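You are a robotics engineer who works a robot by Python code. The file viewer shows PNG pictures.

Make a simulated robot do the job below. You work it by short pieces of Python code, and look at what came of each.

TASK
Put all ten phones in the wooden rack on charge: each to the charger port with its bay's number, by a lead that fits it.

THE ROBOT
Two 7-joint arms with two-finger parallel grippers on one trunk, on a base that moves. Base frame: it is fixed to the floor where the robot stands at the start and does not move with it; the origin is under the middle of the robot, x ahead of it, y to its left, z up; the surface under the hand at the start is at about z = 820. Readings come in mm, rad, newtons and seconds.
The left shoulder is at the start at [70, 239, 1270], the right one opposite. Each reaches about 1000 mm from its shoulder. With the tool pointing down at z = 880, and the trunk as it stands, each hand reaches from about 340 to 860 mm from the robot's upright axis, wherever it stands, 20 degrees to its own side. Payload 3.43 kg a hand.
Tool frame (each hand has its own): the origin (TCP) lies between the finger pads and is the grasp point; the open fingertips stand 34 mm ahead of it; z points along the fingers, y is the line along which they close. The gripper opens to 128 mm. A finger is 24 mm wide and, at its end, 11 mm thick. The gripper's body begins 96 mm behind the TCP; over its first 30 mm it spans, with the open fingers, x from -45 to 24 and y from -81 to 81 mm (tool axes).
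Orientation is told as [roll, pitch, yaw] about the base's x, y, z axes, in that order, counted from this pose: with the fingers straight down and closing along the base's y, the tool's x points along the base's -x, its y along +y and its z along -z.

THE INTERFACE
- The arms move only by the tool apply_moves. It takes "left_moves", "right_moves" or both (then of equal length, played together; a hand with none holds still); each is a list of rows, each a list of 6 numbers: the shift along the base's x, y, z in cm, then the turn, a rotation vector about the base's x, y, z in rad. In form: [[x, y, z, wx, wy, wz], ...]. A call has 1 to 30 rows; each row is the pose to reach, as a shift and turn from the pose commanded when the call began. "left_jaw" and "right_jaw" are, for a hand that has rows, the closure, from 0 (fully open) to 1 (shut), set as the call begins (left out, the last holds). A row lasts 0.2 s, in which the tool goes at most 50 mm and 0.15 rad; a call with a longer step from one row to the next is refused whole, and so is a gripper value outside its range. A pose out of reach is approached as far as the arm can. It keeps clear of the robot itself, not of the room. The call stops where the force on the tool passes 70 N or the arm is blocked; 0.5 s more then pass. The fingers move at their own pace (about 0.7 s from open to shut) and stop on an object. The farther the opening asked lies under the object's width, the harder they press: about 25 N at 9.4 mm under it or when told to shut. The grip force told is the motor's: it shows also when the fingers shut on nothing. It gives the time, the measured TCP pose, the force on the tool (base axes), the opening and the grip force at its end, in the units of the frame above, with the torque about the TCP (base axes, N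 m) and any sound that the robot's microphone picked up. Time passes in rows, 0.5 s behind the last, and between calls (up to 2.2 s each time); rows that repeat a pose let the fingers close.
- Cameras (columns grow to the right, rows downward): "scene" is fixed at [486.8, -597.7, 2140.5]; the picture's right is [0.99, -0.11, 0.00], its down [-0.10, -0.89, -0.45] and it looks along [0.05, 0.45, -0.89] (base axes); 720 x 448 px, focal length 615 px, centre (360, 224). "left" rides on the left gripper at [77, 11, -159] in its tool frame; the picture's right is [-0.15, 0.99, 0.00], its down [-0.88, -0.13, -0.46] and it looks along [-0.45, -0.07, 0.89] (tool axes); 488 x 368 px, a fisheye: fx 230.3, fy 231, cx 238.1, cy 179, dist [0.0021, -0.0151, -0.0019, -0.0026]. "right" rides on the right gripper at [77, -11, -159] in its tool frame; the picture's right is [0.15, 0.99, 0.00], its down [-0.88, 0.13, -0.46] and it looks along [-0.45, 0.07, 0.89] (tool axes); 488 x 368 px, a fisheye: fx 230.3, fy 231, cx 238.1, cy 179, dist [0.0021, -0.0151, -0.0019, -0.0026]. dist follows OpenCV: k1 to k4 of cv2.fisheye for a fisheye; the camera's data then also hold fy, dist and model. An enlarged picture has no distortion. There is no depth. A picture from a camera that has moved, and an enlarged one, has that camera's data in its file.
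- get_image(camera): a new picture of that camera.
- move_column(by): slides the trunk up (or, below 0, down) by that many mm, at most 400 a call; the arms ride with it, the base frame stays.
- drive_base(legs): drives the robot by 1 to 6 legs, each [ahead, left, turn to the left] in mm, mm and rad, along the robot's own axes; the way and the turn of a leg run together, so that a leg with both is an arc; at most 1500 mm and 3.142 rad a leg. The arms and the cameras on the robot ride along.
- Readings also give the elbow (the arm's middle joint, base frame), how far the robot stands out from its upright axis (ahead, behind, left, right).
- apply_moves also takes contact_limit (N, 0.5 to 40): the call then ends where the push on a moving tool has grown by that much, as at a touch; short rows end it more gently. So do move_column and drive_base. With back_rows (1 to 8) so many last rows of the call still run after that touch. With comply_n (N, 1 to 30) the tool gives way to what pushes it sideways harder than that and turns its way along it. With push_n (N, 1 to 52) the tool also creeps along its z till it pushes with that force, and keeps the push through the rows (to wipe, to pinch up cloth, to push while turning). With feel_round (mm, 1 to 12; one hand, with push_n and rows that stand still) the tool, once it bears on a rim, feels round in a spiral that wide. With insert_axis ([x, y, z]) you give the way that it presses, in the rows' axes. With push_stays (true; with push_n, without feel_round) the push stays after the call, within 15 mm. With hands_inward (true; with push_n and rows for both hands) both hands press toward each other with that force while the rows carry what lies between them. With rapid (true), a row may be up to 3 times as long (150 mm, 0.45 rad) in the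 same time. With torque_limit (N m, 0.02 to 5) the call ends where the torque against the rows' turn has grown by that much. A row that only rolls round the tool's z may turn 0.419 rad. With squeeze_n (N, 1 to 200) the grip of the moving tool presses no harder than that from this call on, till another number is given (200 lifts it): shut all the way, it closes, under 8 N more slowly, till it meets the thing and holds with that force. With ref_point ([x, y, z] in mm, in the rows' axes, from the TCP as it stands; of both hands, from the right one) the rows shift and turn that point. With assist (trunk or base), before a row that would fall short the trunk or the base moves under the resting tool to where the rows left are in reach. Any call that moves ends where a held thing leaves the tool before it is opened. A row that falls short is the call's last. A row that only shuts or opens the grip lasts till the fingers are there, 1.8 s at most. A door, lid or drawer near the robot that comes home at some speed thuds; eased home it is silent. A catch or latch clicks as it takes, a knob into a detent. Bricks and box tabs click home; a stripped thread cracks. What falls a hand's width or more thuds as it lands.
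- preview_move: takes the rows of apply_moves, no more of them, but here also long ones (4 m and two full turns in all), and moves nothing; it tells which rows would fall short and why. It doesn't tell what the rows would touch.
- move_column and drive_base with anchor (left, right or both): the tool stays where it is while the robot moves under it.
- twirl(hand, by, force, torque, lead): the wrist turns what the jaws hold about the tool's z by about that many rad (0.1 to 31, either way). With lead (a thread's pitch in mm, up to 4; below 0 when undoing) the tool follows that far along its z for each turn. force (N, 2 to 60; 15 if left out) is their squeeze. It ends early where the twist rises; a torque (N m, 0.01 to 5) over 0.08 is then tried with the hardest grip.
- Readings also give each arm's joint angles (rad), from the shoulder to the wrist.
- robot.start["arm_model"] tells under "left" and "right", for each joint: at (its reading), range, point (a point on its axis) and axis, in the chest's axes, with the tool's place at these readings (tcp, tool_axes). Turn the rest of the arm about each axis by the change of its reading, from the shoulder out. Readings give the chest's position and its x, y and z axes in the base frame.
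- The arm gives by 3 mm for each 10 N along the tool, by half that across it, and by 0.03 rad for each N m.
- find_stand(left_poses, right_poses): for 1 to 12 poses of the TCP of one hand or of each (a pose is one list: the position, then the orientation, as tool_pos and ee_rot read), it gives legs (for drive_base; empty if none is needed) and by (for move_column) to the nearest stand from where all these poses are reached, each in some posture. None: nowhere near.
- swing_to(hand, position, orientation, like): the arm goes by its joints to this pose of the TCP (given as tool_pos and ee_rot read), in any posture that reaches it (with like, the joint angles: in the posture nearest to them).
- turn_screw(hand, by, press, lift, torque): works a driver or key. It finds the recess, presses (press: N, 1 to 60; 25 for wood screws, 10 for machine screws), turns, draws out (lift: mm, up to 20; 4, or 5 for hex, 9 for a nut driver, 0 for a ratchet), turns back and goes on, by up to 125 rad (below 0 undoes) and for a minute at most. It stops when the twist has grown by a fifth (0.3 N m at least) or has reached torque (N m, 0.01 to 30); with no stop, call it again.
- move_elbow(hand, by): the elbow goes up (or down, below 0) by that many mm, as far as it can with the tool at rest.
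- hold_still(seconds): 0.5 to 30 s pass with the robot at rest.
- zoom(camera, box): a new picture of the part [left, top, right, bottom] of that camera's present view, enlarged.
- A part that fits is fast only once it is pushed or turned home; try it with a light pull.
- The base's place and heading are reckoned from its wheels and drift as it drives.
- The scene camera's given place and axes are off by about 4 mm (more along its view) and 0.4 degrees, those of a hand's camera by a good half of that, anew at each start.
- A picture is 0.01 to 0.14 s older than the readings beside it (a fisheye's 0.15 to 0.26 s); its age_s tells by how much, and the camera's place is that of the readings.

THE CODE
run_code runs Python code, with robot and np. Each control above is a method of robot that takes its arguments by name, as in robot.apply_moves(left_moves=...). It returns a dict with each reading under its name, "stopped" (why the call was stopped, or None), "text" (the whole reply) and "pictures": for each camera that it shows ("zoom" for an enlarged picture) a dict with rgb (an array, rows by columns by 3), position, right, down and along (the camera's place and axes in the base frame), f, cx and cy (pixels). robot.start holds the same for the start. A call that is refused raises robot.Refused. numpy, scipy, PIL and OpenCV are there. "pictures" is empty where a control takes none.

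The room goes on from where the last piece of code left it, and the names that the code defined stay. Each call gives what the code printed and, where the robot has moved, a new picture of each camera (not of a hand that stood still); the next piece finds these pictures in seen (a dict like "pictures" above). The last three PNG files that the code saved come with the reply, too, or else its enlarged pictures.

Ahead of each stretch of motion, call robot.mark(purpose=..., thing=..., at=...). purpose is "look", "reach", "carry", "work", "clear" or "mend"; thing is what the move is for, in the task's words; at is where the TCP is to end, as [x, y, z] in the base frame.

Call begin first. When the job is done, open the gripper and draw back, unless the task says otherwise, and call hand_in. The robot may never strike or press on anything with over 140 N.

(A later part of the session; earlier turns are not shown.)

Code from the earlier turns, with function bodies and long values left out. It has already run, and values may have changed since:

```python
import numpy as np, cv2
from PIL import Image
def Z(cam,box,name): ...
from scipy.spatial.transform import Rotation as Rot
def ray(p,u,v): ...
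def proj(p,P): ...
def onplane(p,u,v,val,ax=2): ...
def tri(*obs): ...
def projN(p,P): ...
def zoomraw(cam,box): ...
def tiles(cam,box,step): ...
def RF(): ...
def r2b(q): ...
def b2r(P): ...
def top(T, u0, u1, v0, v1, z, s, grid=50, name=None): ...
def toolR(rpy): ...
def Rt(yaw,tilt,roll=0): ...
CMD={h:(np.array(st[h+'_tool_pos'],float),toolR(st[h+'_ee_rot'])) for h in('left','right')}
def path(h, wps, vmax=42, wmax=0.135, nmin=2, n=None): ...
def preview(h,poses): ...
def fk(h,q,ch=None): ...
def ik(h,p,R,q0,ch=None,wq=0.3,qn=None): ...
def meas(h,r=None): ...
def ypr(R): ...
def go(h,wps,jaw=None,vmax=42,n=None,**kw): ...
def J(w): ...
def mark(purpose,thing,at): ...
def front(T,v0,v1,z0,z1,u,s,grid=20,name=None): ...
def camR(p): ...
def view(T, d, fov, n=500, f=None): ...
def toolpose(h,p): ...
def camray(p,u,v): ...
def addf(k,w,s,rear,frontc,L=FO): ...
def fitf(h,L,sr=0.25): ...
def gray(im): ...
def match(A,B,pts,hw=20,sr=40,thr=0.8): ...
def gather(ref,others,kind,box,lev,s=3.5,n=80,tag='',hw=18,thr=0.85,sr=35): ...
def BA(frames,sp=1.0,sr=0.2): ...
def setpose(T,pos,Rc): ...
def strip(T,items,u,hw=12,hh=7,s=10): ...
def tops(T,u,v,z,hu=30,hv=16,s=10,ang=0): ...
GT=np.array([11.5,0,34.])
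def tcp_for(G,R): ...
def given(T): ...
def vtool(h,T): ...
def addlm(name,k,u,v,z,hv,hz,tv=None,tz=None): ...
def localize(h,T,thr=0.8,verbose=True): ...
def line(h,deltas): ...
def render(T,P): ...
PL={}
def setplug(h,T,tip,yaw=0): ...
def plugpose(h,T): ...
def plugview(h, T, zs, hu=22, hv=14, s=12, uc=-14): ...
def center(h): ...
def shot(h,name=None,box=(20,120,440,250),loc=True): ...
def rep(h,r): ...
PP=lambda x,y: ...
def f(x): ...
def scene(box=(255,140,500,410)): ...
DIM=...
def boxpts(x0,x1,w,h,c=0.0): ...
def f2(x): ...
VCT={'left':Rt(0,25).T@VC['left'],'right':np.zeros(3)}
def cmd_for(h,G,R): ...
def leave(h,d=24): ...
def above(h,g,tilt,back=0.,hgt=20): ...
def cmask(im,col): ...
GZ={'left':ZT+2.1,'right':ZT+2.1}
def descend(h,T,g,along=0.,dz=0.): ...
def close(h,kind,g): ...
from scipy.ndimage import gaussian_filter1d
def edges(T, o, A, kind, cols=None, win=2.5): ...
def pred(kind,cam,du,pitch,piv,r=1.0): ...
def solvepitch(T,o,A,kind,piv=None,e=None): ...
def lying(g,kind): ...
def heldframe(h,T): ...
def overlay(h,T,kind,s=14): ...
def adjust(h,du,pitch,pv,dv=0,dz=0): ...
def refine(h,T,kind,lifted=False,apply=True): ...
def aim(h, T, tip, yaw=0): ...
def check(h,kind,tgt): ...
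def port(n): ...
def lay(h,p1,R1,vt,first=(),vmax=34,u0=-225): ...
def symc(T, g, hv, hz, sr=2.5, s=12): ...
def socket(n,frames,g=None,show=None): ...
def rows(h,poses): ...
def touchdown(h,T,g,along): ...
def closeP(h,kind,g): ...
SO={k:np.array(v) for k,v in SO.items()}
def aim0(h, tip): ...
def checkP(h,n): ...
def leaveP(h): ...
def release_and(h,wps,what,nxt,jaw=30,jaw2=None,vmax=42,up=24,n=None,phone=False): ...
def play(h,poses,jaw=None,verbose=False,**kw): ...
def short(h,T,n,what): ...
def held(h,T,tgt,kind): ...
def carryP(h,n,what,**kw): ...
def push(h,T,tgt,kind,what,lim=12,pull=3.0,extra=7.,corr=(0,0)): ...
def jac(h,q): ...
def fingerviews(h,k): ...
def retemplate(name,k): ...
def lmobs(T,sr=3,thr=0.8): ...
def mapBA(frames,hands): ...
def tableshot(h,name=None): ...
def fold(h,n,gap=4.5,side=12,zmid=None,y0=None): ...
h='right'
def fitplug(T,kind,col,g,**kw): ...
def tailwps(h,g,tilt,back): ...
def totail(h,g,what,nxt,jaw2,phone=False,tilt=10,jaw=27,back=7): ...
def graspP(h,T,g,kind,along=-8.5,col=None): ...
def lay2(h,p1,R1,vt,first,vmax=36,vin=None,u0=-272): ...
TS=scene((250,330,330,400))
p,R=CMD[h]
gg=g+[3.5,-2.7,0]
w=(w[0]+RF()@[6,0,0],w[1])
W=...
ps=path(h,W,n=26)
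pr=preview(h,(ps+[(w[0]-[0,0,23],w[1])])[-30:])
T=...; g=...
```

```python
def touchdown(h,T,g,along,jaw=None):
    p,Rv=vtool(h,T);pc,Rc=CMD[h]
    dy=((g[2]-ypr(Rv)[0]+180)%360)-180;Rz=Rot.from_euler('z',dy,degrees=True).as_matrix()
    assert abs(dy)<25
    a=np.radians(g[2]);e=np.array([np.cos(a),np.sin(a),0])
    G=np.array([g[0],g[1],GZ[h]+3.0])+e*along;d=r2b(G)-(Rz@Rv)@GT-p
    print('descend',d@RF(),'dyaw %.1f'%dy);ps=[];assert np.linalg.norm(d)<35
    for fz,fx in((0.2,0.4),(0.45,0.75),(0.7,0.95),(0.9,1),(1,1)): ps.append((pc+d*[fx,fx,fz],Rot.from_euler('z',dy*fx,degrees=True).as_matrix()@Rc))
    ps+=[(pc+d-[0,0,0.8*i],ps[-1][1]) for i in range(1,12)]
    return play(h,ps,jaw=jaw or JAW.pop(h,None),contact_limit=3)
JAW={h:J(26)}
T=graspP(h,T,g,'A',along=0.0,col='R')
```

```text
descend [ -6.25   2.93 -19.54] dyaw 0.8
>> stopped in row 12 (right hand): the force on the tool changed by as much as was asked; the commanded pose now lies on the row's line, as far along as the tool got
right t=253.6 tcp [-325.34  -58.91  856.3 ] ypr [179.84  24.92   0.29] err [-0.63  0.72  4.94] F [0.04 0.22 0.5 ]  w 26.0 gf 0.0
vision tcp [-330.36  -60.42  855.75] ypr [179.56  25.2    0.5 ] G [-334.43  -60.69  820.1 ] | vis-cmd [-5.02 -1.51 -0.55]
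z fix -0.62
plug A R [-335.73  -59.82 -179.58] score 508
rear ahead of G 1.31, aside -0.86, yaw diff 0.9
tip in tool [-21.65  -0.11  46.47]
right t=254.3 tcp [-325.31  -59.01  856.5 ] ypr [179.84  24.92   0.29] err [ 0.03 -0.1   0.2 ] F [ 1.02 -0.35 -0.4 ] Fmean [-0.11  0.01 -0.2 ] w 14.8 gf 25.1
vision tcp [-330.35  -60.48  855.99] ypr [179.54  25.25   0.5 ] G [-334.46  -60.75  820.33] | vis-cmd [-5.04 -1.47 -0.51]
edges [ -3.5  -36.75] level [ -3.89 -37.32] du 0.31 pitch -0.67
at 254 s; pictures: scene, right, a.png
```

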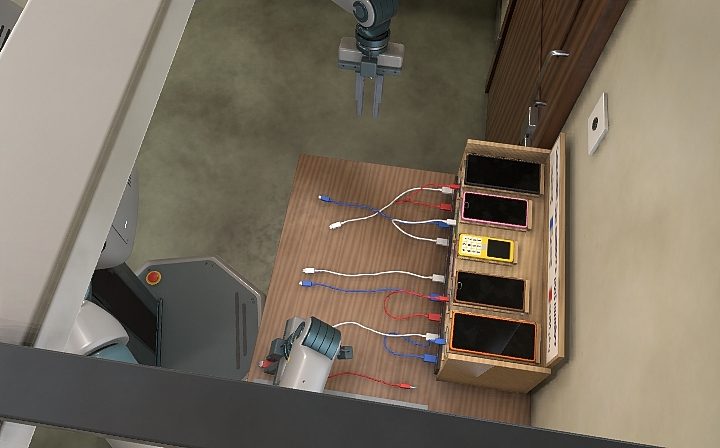

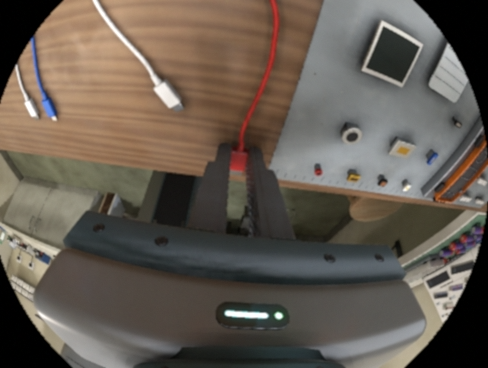

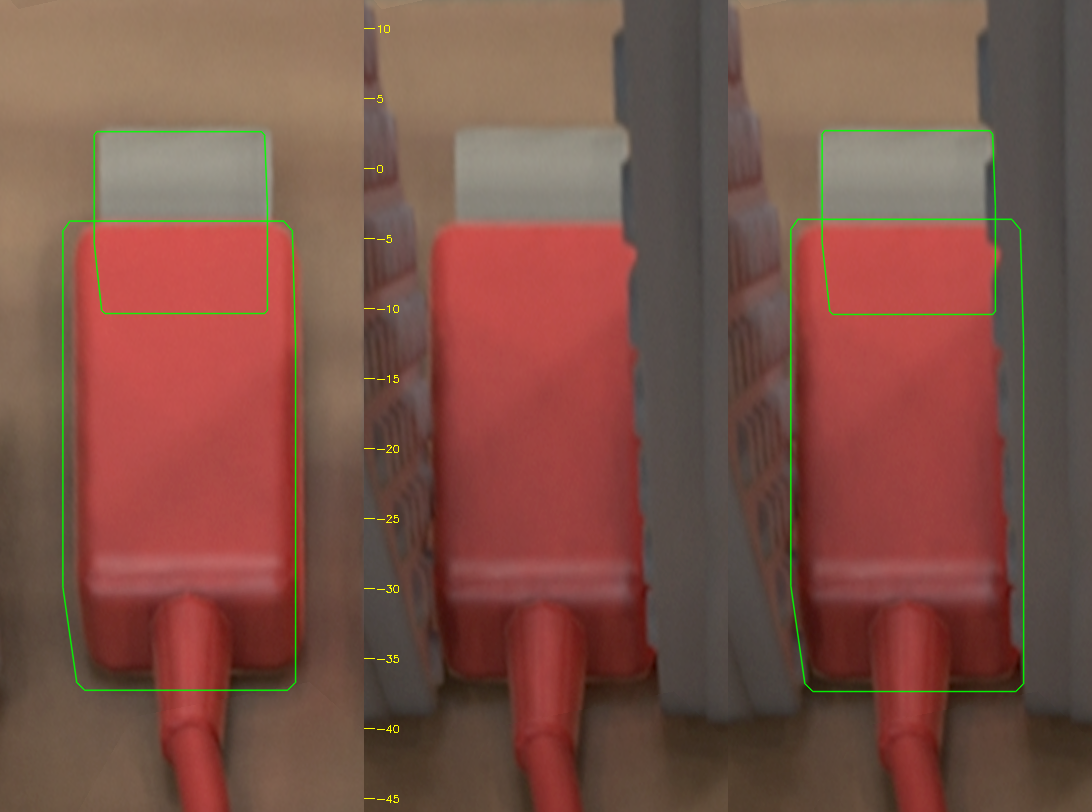

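```python
p1,R1_=aim0(h,port(5)+[-5,0,0])
W=[(cmd_for(h,G,Rt(y,tl)),Rt(y,tl)) for G,y,tl in(([-325,-56,900],-174,22),([-280,-50,1050],-155,16),([-255,-15,1160],-120,12),([-255,130,1168],-55,12),([-268,236,1160],0,12))]
ps=path(h,W,n=26);print(len(ps));pr=preview(h,ps[:30])
if 'every row' in pr['text']:
    mark('carry','big plug of the third red lead to port 5',p1);play(h,ps)
```

```text
26
every row is in reach
right t=260.8 tcp [-259.95  237.2  1194.7 ] ypr [-0.07 11.8  -0.11] err [-0.27  0.7  -1.53] F [-0.24 -0.27 -0.1 ]  w 14.9 gf 25.1
at 261 s; pictures: scene, right
```

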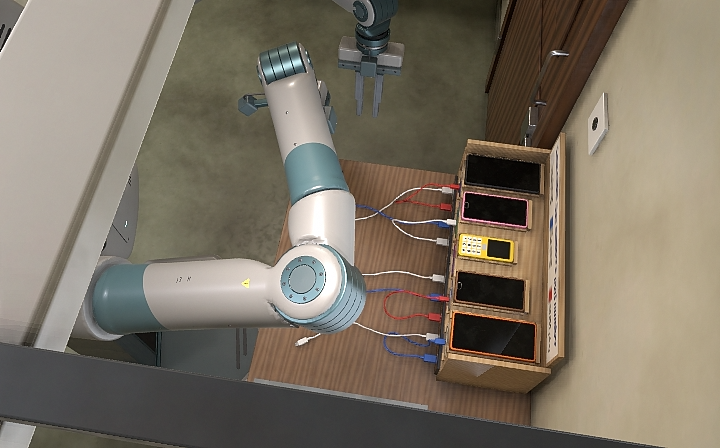

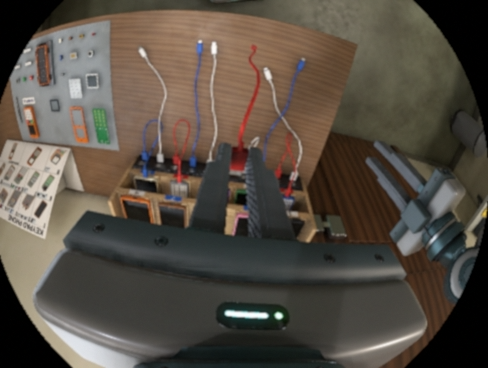

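```python
ps=lay2(h,p1,R1_,230,[],vmax=34,u0=-268);print(len(ps));pr=preview(h,ps[:30])
if 'every row' in pr['text']:
    play(h,ps);T=check(h,'A',port(5))
    TS=scene();top(TS,-390,20,-90,470,822,2,name='b.png');
```

```text
15
every row is in reach
right t=264.3 tcp [-36.93 235.57 874.6 ] ypr [ 0.33 25.78  0.34] err [-0.25  0.57  0.43] F [ 0.68 -0.23  0.7 ]  w 14.9 gf 25.0
loc 9 dx [0.18 1.87 0.74] drot [-0.   -0.04  0.07] med mrad 0.12 ['d1', 'd2', 'd5', 'd6', 'd7', 'd8', 'd9', 'd10', 'l2']
vision tcp [-40.25 235.83 874.36] ypr [ 0.14 26.09  0.55] G [-35.63 236.17 838.76] | vis-cmd [-3.33  0.26 -0.24]
edges [ -3.8 -38.2] level [ -3.77 -37.42] du -0.77 pitch 2.04
tip [ -0.03 236.27 842.04] to go [ 4.58 -1.48 -1.9 ] plug rot [ 0.05 -0.22  0.16]
at 264 s; pictures: scene, right, a.png, b.png
```

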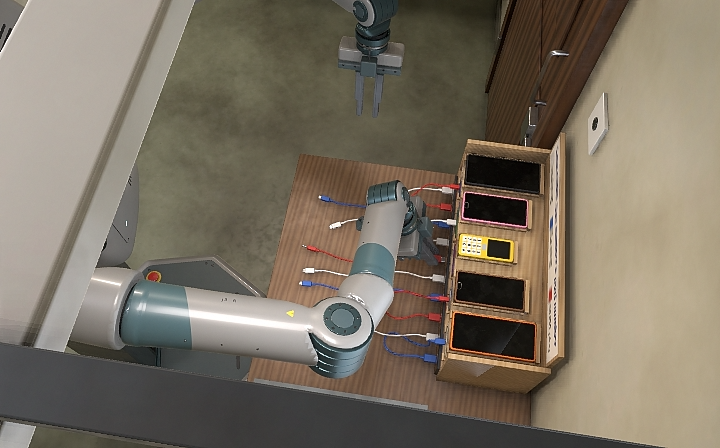

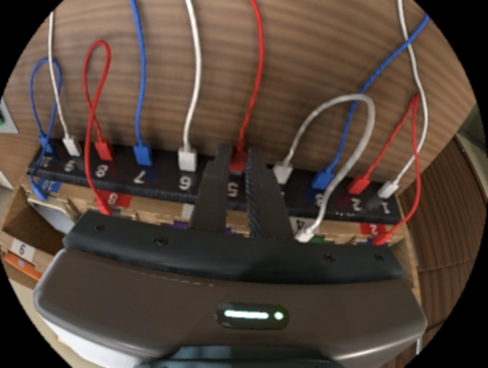

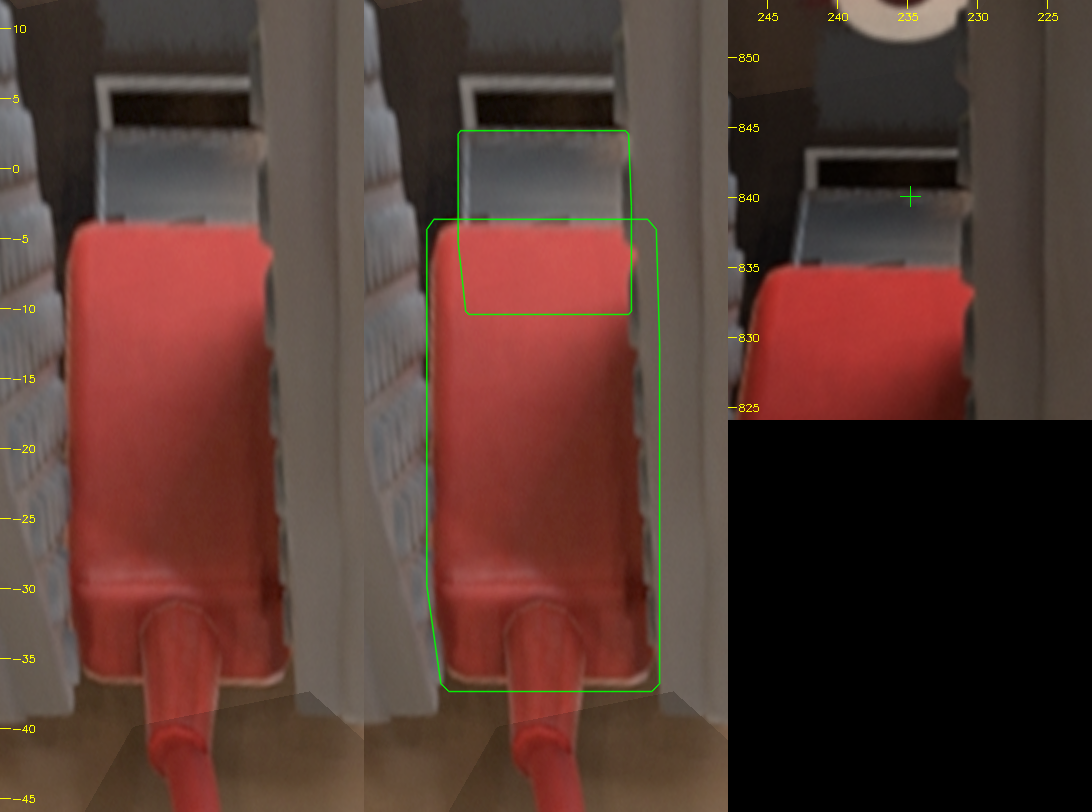

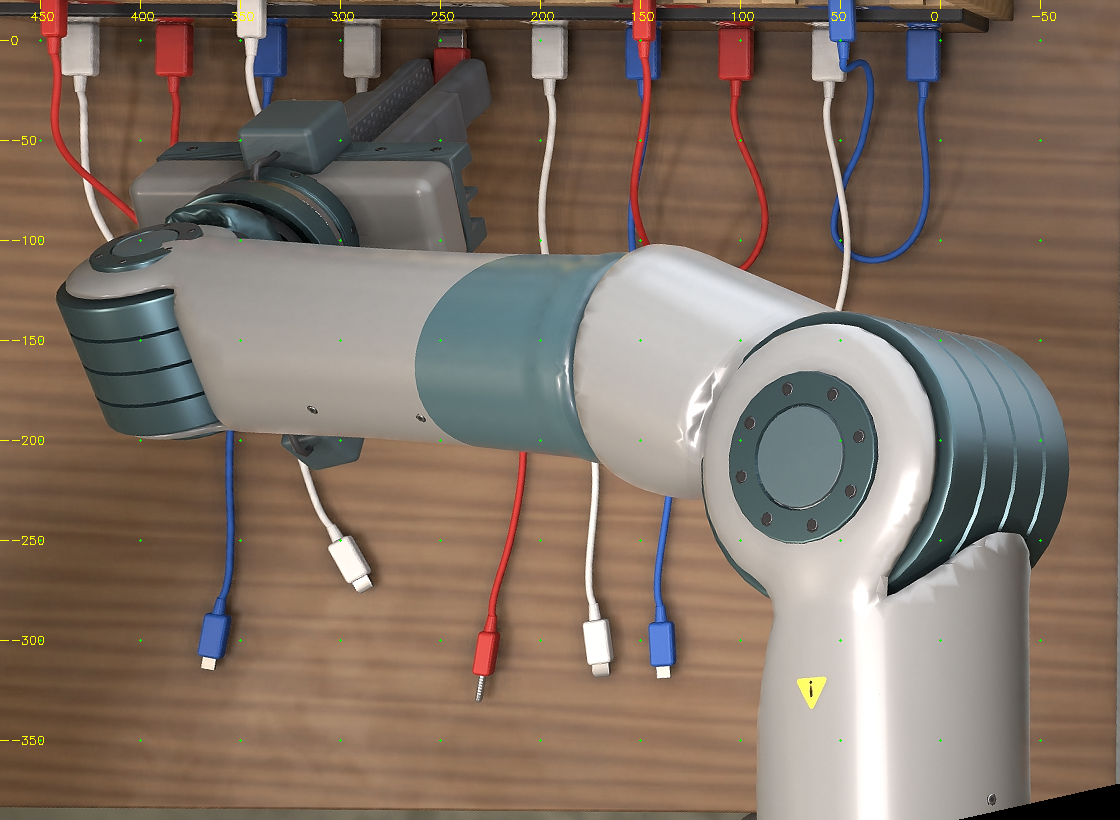

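```python
adjust(h,0,0,(0,0),dv=-0.3)
T,ok=push(h,T,port(5),'A','big plug of the third red lead into port 5',pull=3.5,corr=(0.15,-0.15),lim=15,extra=8)
TS=scene((280,230,350,310));g,im=fitplug(TS,'C','W',(-290,172,184));g7,im2=fitplug(TS,'M','B',(-292,139,181));g5,im3=fitplug(TS,'R','R',(-287,226,172));Image.fromarray(np.hstack([im,im2,im3])).save('b.png')
```

```text
>> heard: snap | stopped in row 17 (right hand): the force on the tool changed by as much as was asked; the commanded pose now lies on the row's line, as far along as the tool got
right t=268.3 tcp [-25.53 234.38 872.5 ] ypr [ 0.33 25.15  0.06] err [-8.98 -0.16 -0.05] F [-4.24 -1.55  2.8 ]  w 14.8 gf 25.2
advanced [11.4  -1.19 -2.1 ] needed 12.579050451239759
right t=269.2 tcp [-25.96 234.06 872.1 ] ypr [ 0.05 26.01  0.57] err [ 2.24 -0.32 -0.4 ] F [1.47 0.7  2.4 ] Fmean [ 1.35 -0.    2.11] w 14.8 gf 25.0
loc 9 dx [ 1.77  1.69 -0.9 ] drot [-0.06 -0.01  0.06] med mrad 0.12 ['d1', 'd2', 'd4', 'd5', 'd6', 'd7', 'd8', 'd9', 'd10']
vision tcp [-28.08 234.74 872.2 ] ypr [-0.15 26.14  0.92] G [-23.43 235.27 836.61] | vis-cmd [-2.12  0.69  0.1 ]
snap tip rel [ 7.62  0.19 -0.22]
plug C W [-290.34  172.49  188.08] score 308
plug M B [-291.36  139.66  183.11] score 323
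plug R R [-288.15  227.33  180.27] score 262
at 269 s; pictures: scene, right, a.png, b.png
```

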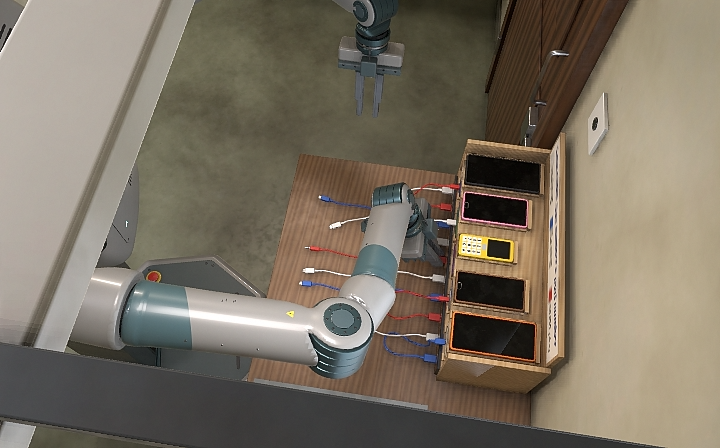

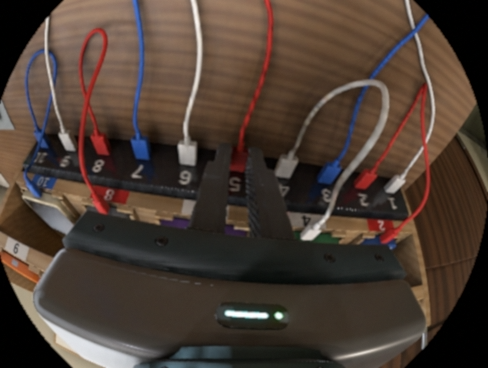

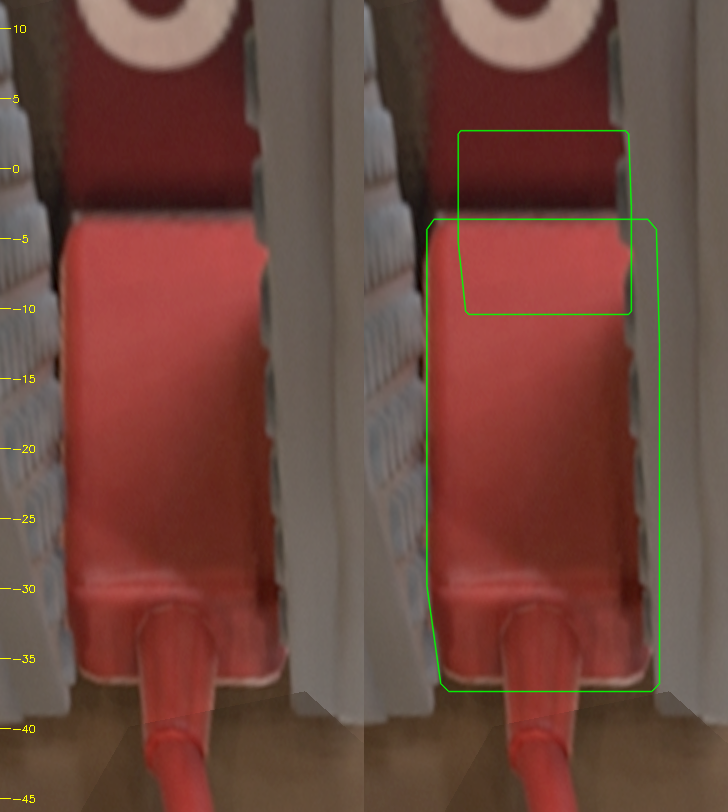

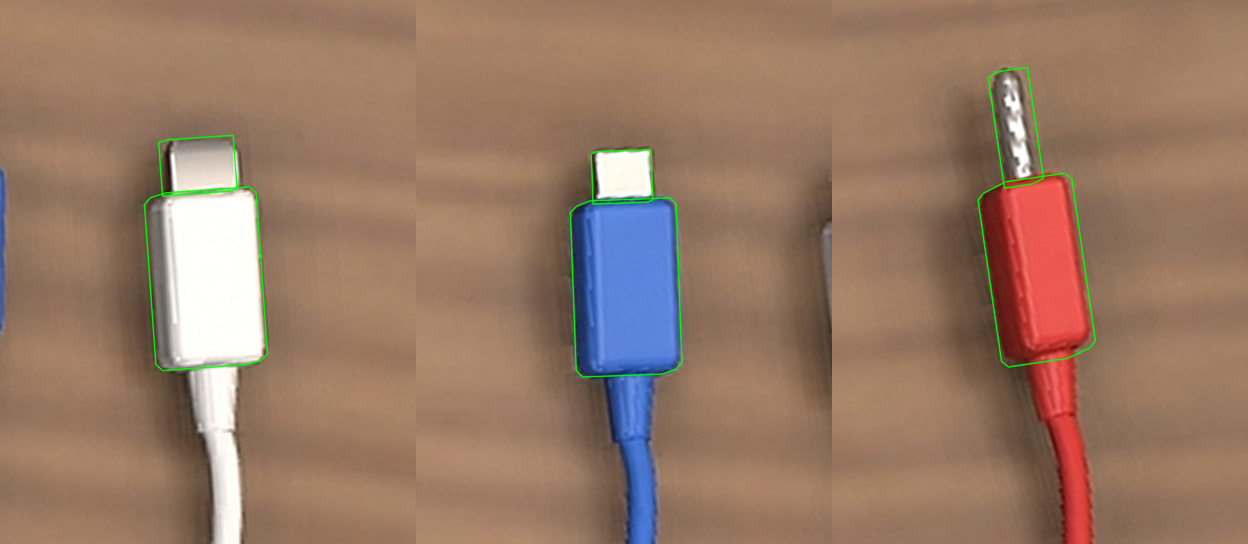

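```python
def cmd_for(h,G,R):
    return tcp_for(G,R)-(RF()@np.array([-4.3,-0.8,-0.6]) if h=='right' else R@VCT[h])
totail(h,g+[0,-3,0],'plug in port 5','oval plug of the lead in port 6',21,jaw=24)
g[2]-=360
T=shot(h,loc=False);g,im=fitplug(T,'C','W',g,search=8);Image.fromarray(im).save('a.png')
```

```text
right t=270.0 tcp [-26.55 234.31 871.2 ] ypr [ 0.05 26.01  0.57] err [-0.59  0.26 -0.9 ] F [-1.15 -0.72 -0.7 ] Fmean [0.93 0.26 0.8 ] w 23.8 gf 0.1
24 rows
right t=275.2 tcp [-279.72  171.13  879.  ] ypr [-171.74    9.85    0.23] err [-1.18 -0.22  2.62] F [ 0.68 -0.23  0.6 ]  w 20.6 gf 0.1
vision tcp [-284.48  169.09  877.5 ] ypr [-171.81    9.99    0.48] G [-279.07  169.58  842.03] | vis-cmd [-4.76 -2.04 -1.5 ]
plug C W [-294.77  166.97 -172.73] score 324
at 275 s; pictures: scene, right, a.png
```

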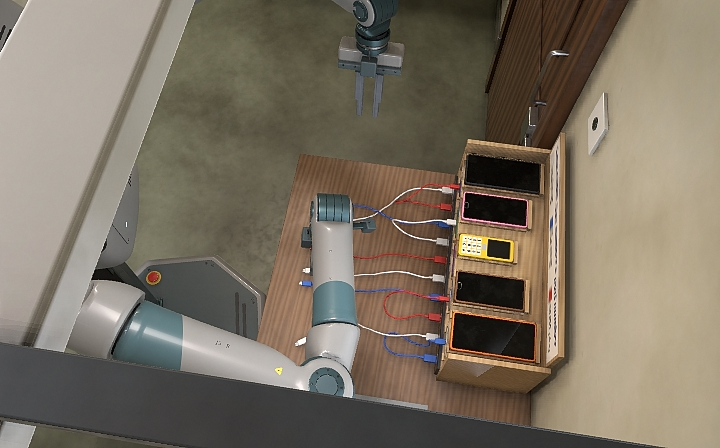

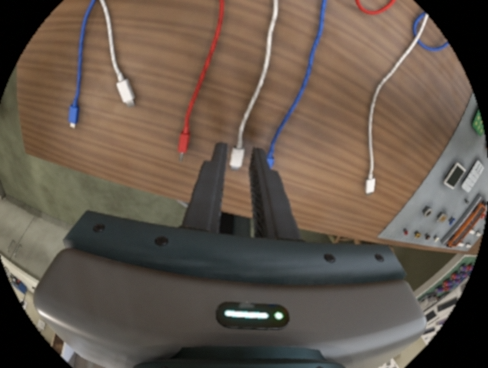

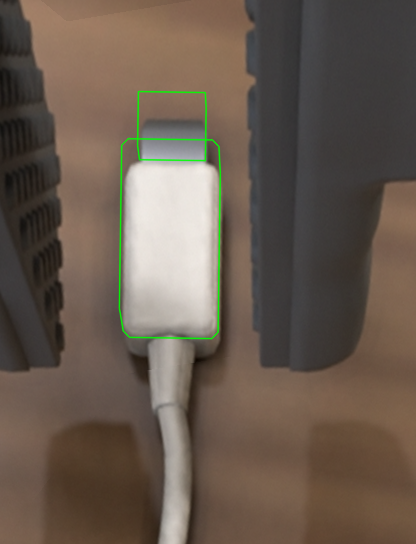

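```python
def axial(T,g,kind):
    o,A=lying(g,kind);D=DIM[kind];cam=A.T@(T[0]['position']-o);xs=np.arange(-45,12,0.05)
    def prof(y0,y1):
        X,Y=np.meshgrid(xs,np.linspace(y0,y1,9));im=render(T,o+np.stack([X,Y,0*X],-1)@A.T).astype(float).mean(0)
        return np.linalg.norm(gaussian_filter1d(im,5,axis=0,order=1),axis=1),gaussian_filter1d(im.mean(1),5,order=1)
    g1,s1=prof(-2.5,2.5);g2=prof(-4.8,-3.4)[1]+prof(3.4,4.8)[1];pr=pred(kind,cam,0,0,np.zeros(2));tipx=D['mh']/2*(-cam[0]/cam[2])-0.2
    ds=np.arange(-5.5,2.5,0.05);sc=[np.interp(pr[0]+d,xs,-s1)+0.5*np.interp(tipx+d,xs,g1)+0.4*np.interp(pr[1]+0.3+d,xs,g2) for d in ds]
    d=ds[int(np.argmax(sc))];a=np.radians(g[2]);print('axial fix %.2f'%d);return np.array(g)+[d*np.cos(a),d*np.sin(a),0]
_fit2=fitplug
def fitplug(T,kind,col,g,**kw):
    b,im=_fit2(T,kind,col,g,**kw)
    if kind=='C' and T[0]['position'][2]<1300: b=axial(T,b,kind)
    return b,im
g,im=fitplug(T,'C','W',g)
T=graspP(h,T,g,'C',along=-8.2)
```

```text
plug C W [-294.62  166.99 -172.74] score 325
axial fix -2.25
descend [ -5.19  -1.19 -19.33] dyaw -0.9
>> stopped in row 12 (right hand): the force on the tool changed by as much as was asked; the commanded pose now lies on the row's line, as far along as the tool got
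right t=278.1 tcp [-283.31  168.31  856.2 ] ypr [-172.43    9.85   -0.23] err [ 1.6  -1.64  5.33] F [ 1.02 -0.35 -0.2 ]  w 20.6 gf 0.0
vision tcp [-288.65  167.37  854.42] ypr [-172.68   10.16    0.01] G [-283.37  168.04  818.93] | vis-cmd [-5.33 -0.94 -1.78]
z fix 0.79
plug C W [-296.53  165.89 -172.71] score 298
axial fix -4.00
rear ahead of G 9.33, aside 0.46, yaw diff -0.0
tip in tool [-25.97  -0.    38.81]
right t=279.3 tcp [-284.57  169.11  856.4 ] ypr [-172.54    9.97   -0.11] err [-1.25  0.8   0.2 ] F [-0.12  0.07 -0.4 ] Fmean [-0.2   0.01  0.05] w 10.9 gf 25.0
vision tcp [-289.89  168.3   854.97] ypr [-172.67   10.19    0.  ] G [-284.62  168.97  819.47] | vis-cmd [-5.32 -0.82 -1.43]
at 279 s; pictures: scene, right, a.png
```

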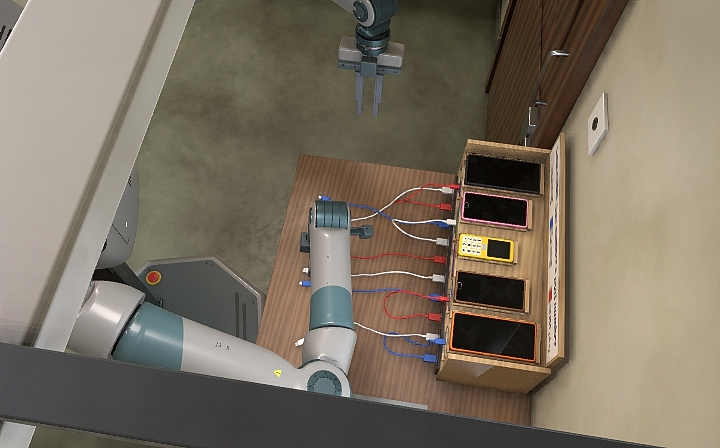

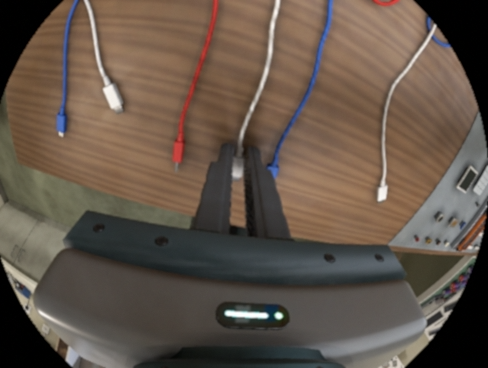

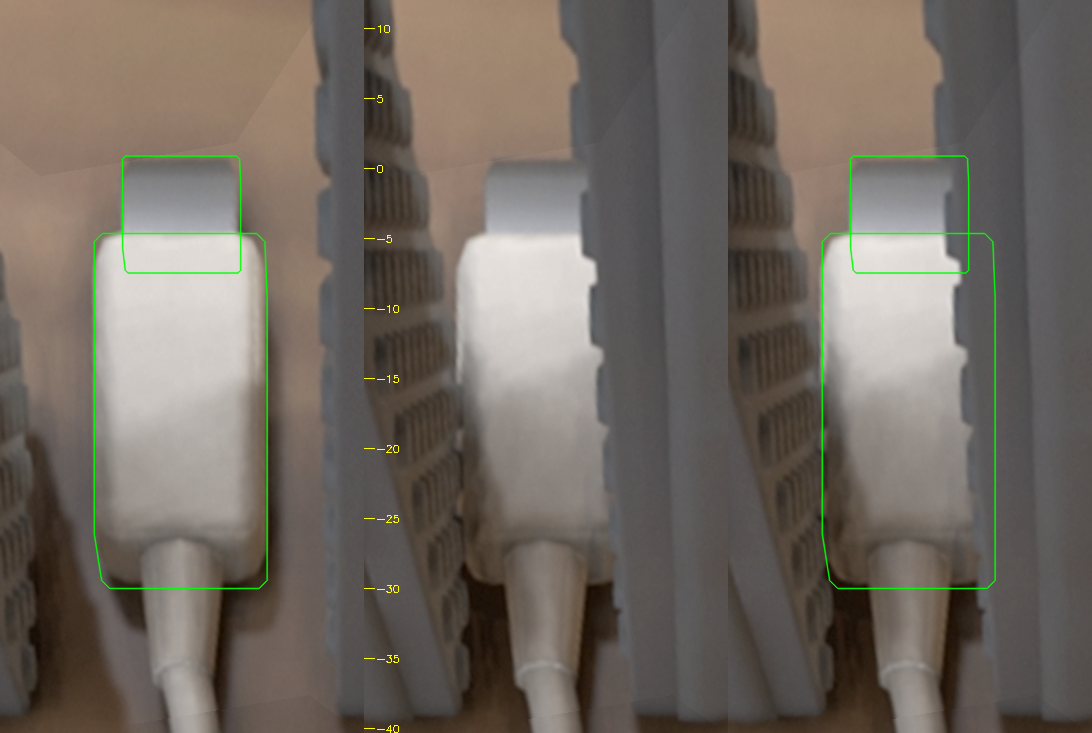

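```python
def aim0(h,tip):
    Rw=RF()@PL[h][1].T
    return r2b(tip)-Rw@PL[h][0]-(RF()@np.array([-3.6,-0.2,-0.8]) if h=='right' else Rw@VCT[h]),Rw
T=carryP(h,6,'oval plug of the fourth white lead',side=0)
```

```text
26
every row is in reach
right t=284.9 tcp [-21.4 212.4 935.7] ypr [ 0.05 10.08 -0.17] err [-0.7   0.41  0.74] F [1.01 0.48 0.1 ]  w 11.0 gf 24.9
loc 10 dx [-0.53  1.47  0.18] drot [ 0.02 -0.09 -0.28] med mrad 0.11 ['d1', 'd2', 'd4', 'd6', 'd7', 'd9', 'd10', 'l2', 'l1', 'l9']
vision tcp [-24.88 213.79 934.01] ypr [-0.5  10.42  0.22] G [-30.04 213.97 898.49] | vis-cmd [-3.48  1.39 -1.69]
tip [  7.67 213.66 900.54] to go [ 6.43 -1.86  0.01] plug rot [ 0.2  -0.26 -0.46]
at 285 s; pictures: scene, right, a.png
```

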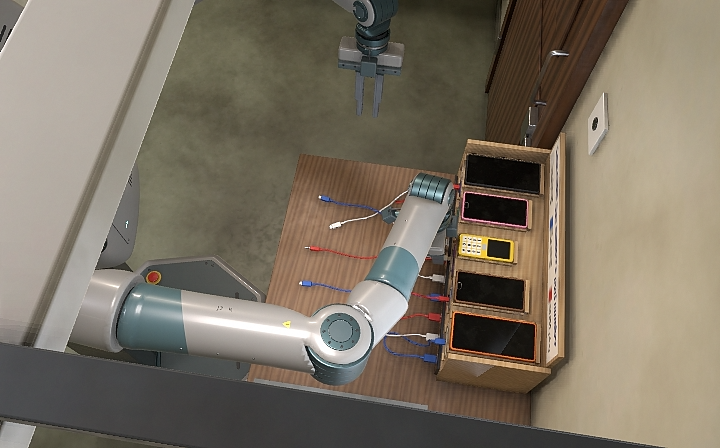

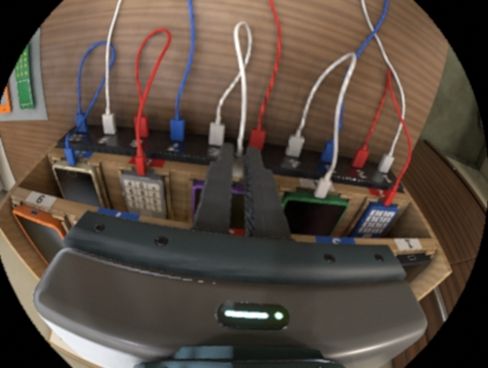

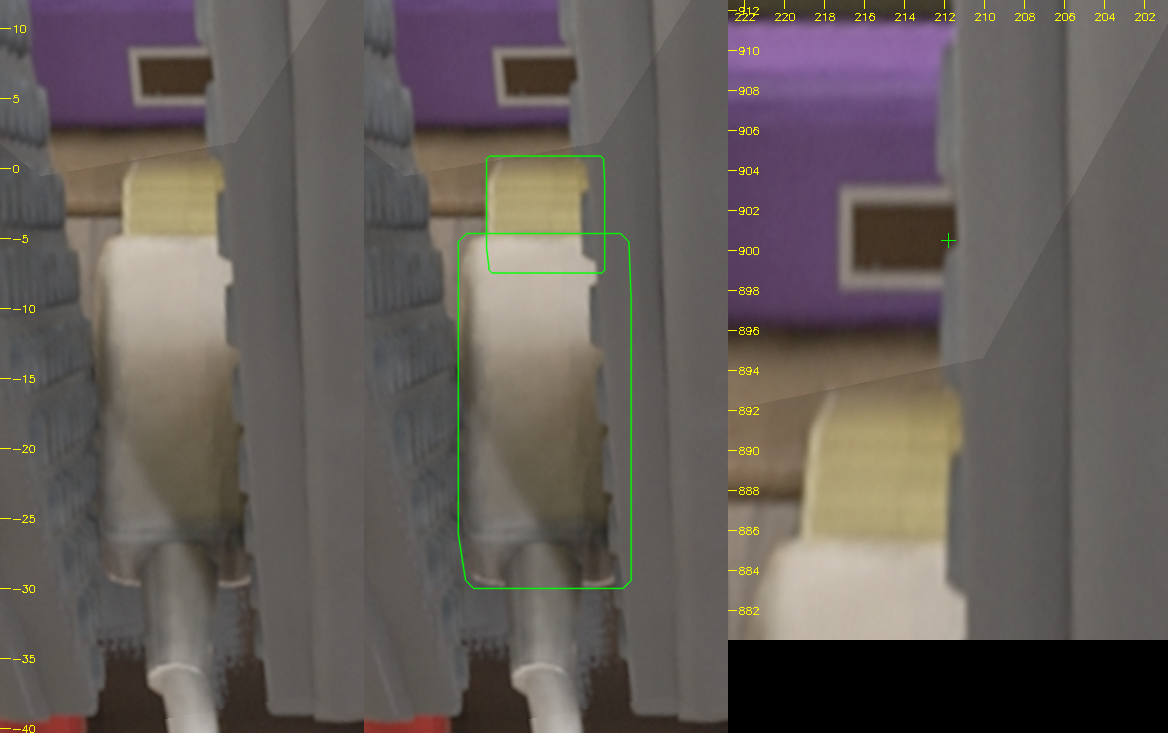

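```python
adjust(h,-0.1,0,(0,0),dv=-0.1)
T,ok=push(h,T,SO[6],'C','oval plug of the fourth white lead into phone 6',pull=3.2,lim=13)
TS=scene((280,225,350,310));g,im=fitplug(TS,'R','R',g5);g7,im2=fitplug(TS,'M','B',g7);Image.fromarray(np.hstack([im,im2])).save('b.png')
```

```text
>> heard: snap | stopped in row 15 (right hand): the force on the tool changed by as much as was asked; the commanded pose now lies on the row's line, as far along as the tool got
right t=288.4 tcp [ -8.97 211.59 933.9 ] ypr [-0.13  9.17 -0.46] err [-7.49  0.95 -1.81] F [-4.53 -0.49  0.  ]  w 11.0 gf 24.6
advanced [12.43 -0.81 -1.8 ] needed 13.226050033734088
right t=289.3 tcp [ -7.75 212.43 935.4 ] ypr [-0.13 10.14  0.23] err [3.89 0.85 1.5 ] F [ 1.61 -1.74  1.  ] Fmean [ 1.29 -1.05 -0.15] w 11.0 gf 24.8
loc 13 dx [0.68 1.42 0.07] drot [ 0.04  0.02 -0.04] med mrad 0.23 ['d1', 'd2', 'd4', 'd5', 'd6', 'd7', 'd8', 'd9', 'd10', 'l1', 'l3', 'l7', 'l9']
vision tcp [-10.93 212.35 933.6 ] ypr [-0.32 10.45  0.39] G [-16.07 212.61 898.08] | vis-cmd [-3.18 -0.08 -1.8 ]
snap tip rel [ 7.45  0.53 -0.4 ]
plug R R [-288.15  227.26  180.3 ] score 262
plug M B [-291.34  139.6   183.07] score 323
at 289 s; pictures: scene, right, a.png, b.png
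```

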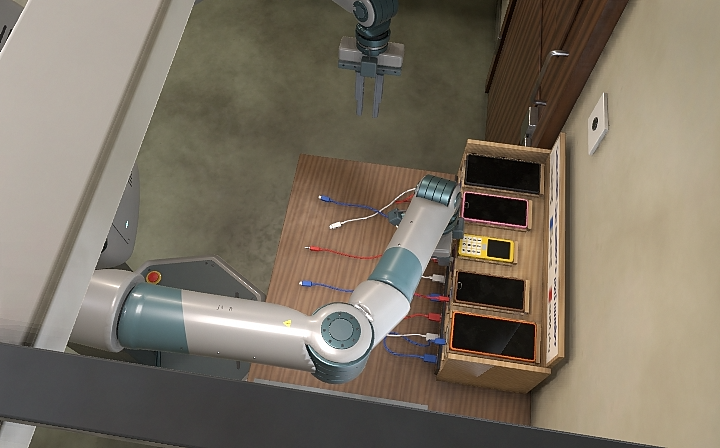

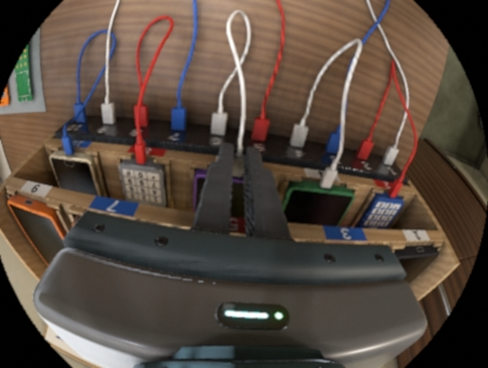

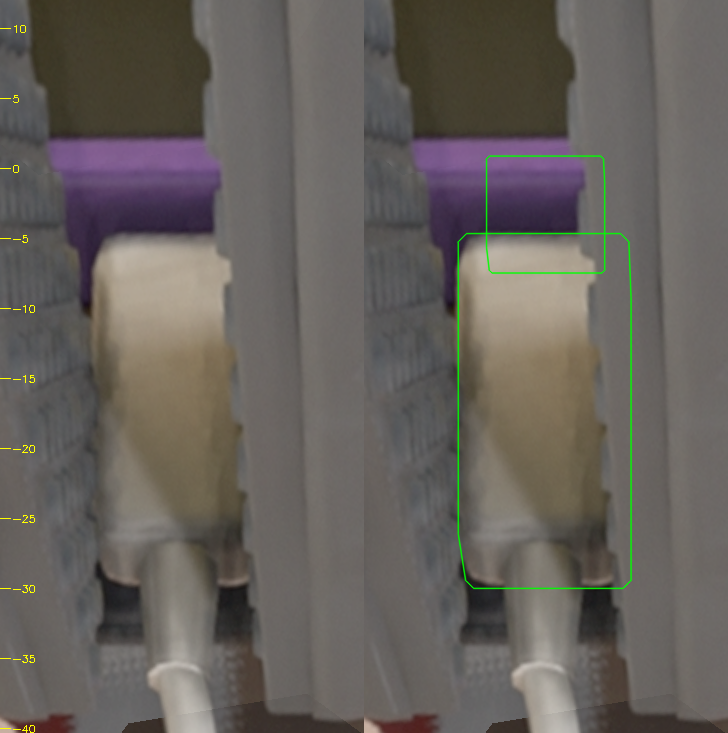

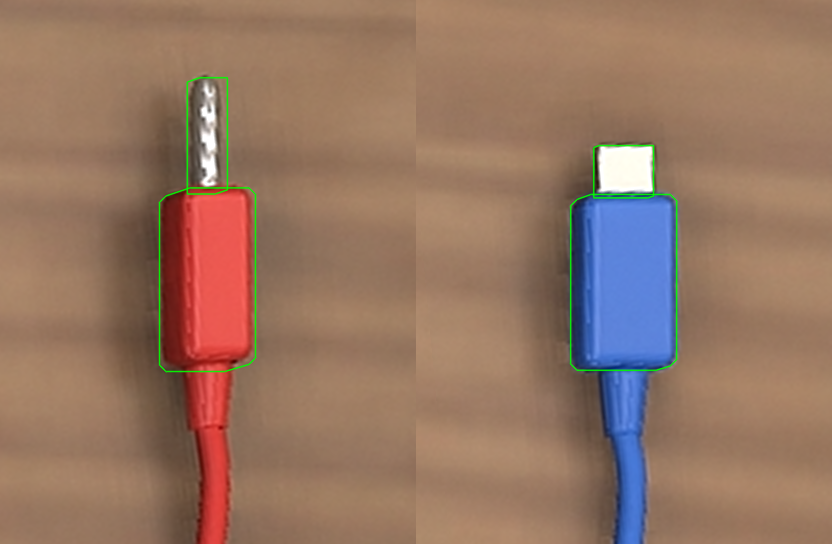

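```python
g=g+[-2,-4.5,0]
totail(h,g,'plug in phone 6','round plug of the lead in port 5',22,jaw=22,phone=True)
g[2]-=360
T=shot(h,loc=False);g,im=fitplug(T,'R','R',g,search=6);Image.fromarray(im).save('b.png')
T=graspP(h,T,g,'R',along=-8.0)
```

```text
right t=289.9 tcp [-10.73 212.36 934.1 ] ypr [-0.13 10.14  0.11] err [-2.98 -0.07 -1.3 ] F [ 0.24 -0.14  0.4 ] Fmean [ 0.16 -0.49 -0.01] w 21.9 gf 0.1
25 rows
right t=295.5 tcp [-277.74  223.63  875.8 ] ypr [-179.47    9.91    0.23] err [ 0.53  0.04 -0.58] F [-0.82 -0.01 -0.7 ]  w 21.9 gf 0.0
vision tcp [-281.85  223.5   876.5 ] ypr [-179.76   10.17    0.33] G [-276.53  223.32  841.01] | vis-cmd [-4.1  -0.14  0.7 ]
plug R R [-291.95  223.89 -178.69] score 242
descend [ -7.43   0.65 -18.31] dyaw 1.1
>> stopped in row 12 (right hand): the force on the tool changed by as much as was asked; the commanded pose now lies on the row's line, as far along as the tool got
right t=298.4 tcp [-286.31  223.51  855.8 ] ypr [-179.07   10.03    0.11] err [-1.13 -0.77  7.11] F [-0.52  0.79  0.1 ]  w 21.9 gf 0.1
vision tcp [-291.18  222.39  856.29] ypr [-179.21   10.27    0.38] G [-285.92  222.24  820.79] | vis-cmd [-4.88 -1.13  0.49]
z fix -1.07
plug R R [-292.14  222.49 -178.58] score 237
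rear ahead of G 6.21, aside -0.34, yaw diff 0.6
tip in tool [-30.54  -0.03  38.74]
right t=299.2 tcp [-286.5   223.46  855.9 ] ypr [-178.44   10.14    0.29] err [-0.19 -0.05  0.1 ] F [ 0.33 -0.84  0.  ] Fmean [0.13 0.15 0.01] w 8.0 gf 24.7
vision tcp [-290.63  222.51  856.09] ypr [-178.66   10.27    0.38] G [-285.37  222.41  820.59] | vis-cmd [-4.13 -0.95  0.19]
at 299 s; pictures: scene, right, b.png, a.png
```

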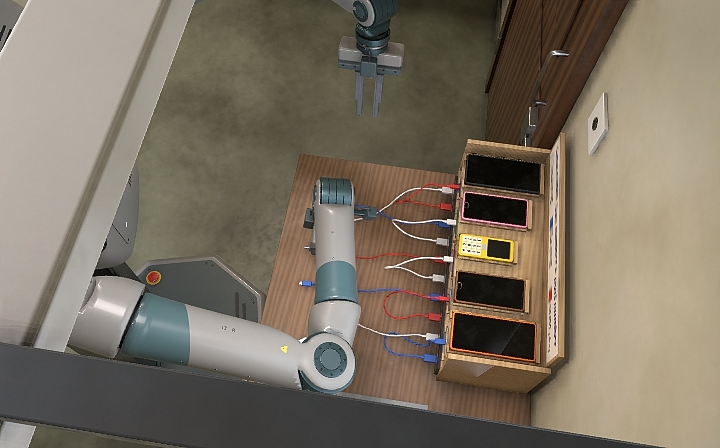

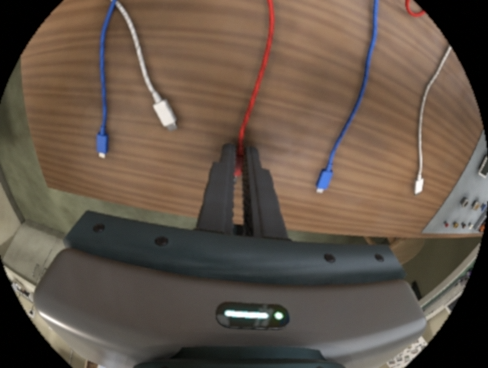

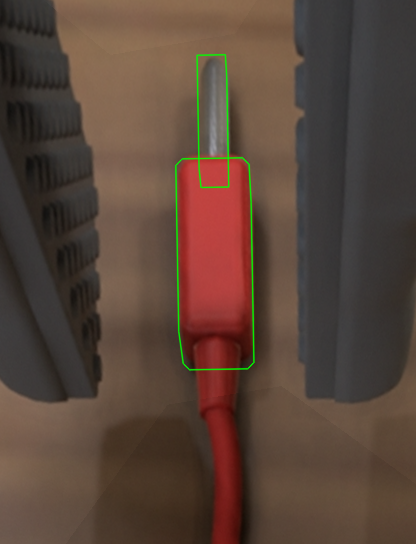

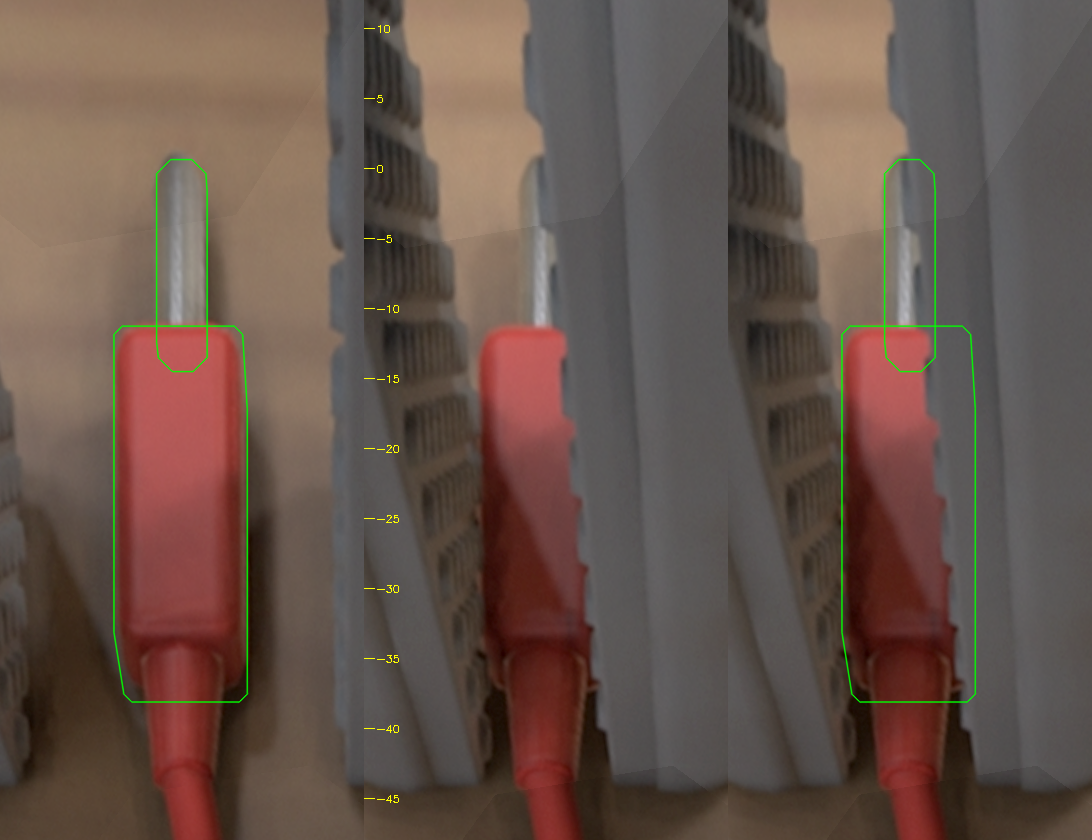

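```python
adjust(h,0.45,0,(0,0))
T=carryP(h,5,'round plug of the third red lead',side=15,zmid=985)
```

```text
27
every row is in reach
right t=305.0 tcp [ -25.52  211.92 1012.7 ] ypr [-0.3  10.26  0.29] err [ 0.19  0.24 -1.67] F [ 0.37 -0.62  0.9 ]  w 8.1 gf 25.0
loc 12 dx [-0.31  0.81  2.33] drot [-0.   -0.05  0.05] med mrad 0.25 ['d2', 'd4', 'd5', 'd6', 'd7', 'd8', 'd9', 'd10', 'l1', 'l3', 'l7', 'l9']
vision tcp [ -29.06  212.81 1013.71] ypr [-0.56 10.52  0.56] G [-34.16 213.19 978.19] | vis-cmd [-3.54  0.89  1.01]
tip [  8.49 212.79 981.21] to go [ 5.61 -1.09 -0.31] plug rot [ 0.18 -0.25 -0.53]
at 305 s; pictures: scene, right, a.png
```

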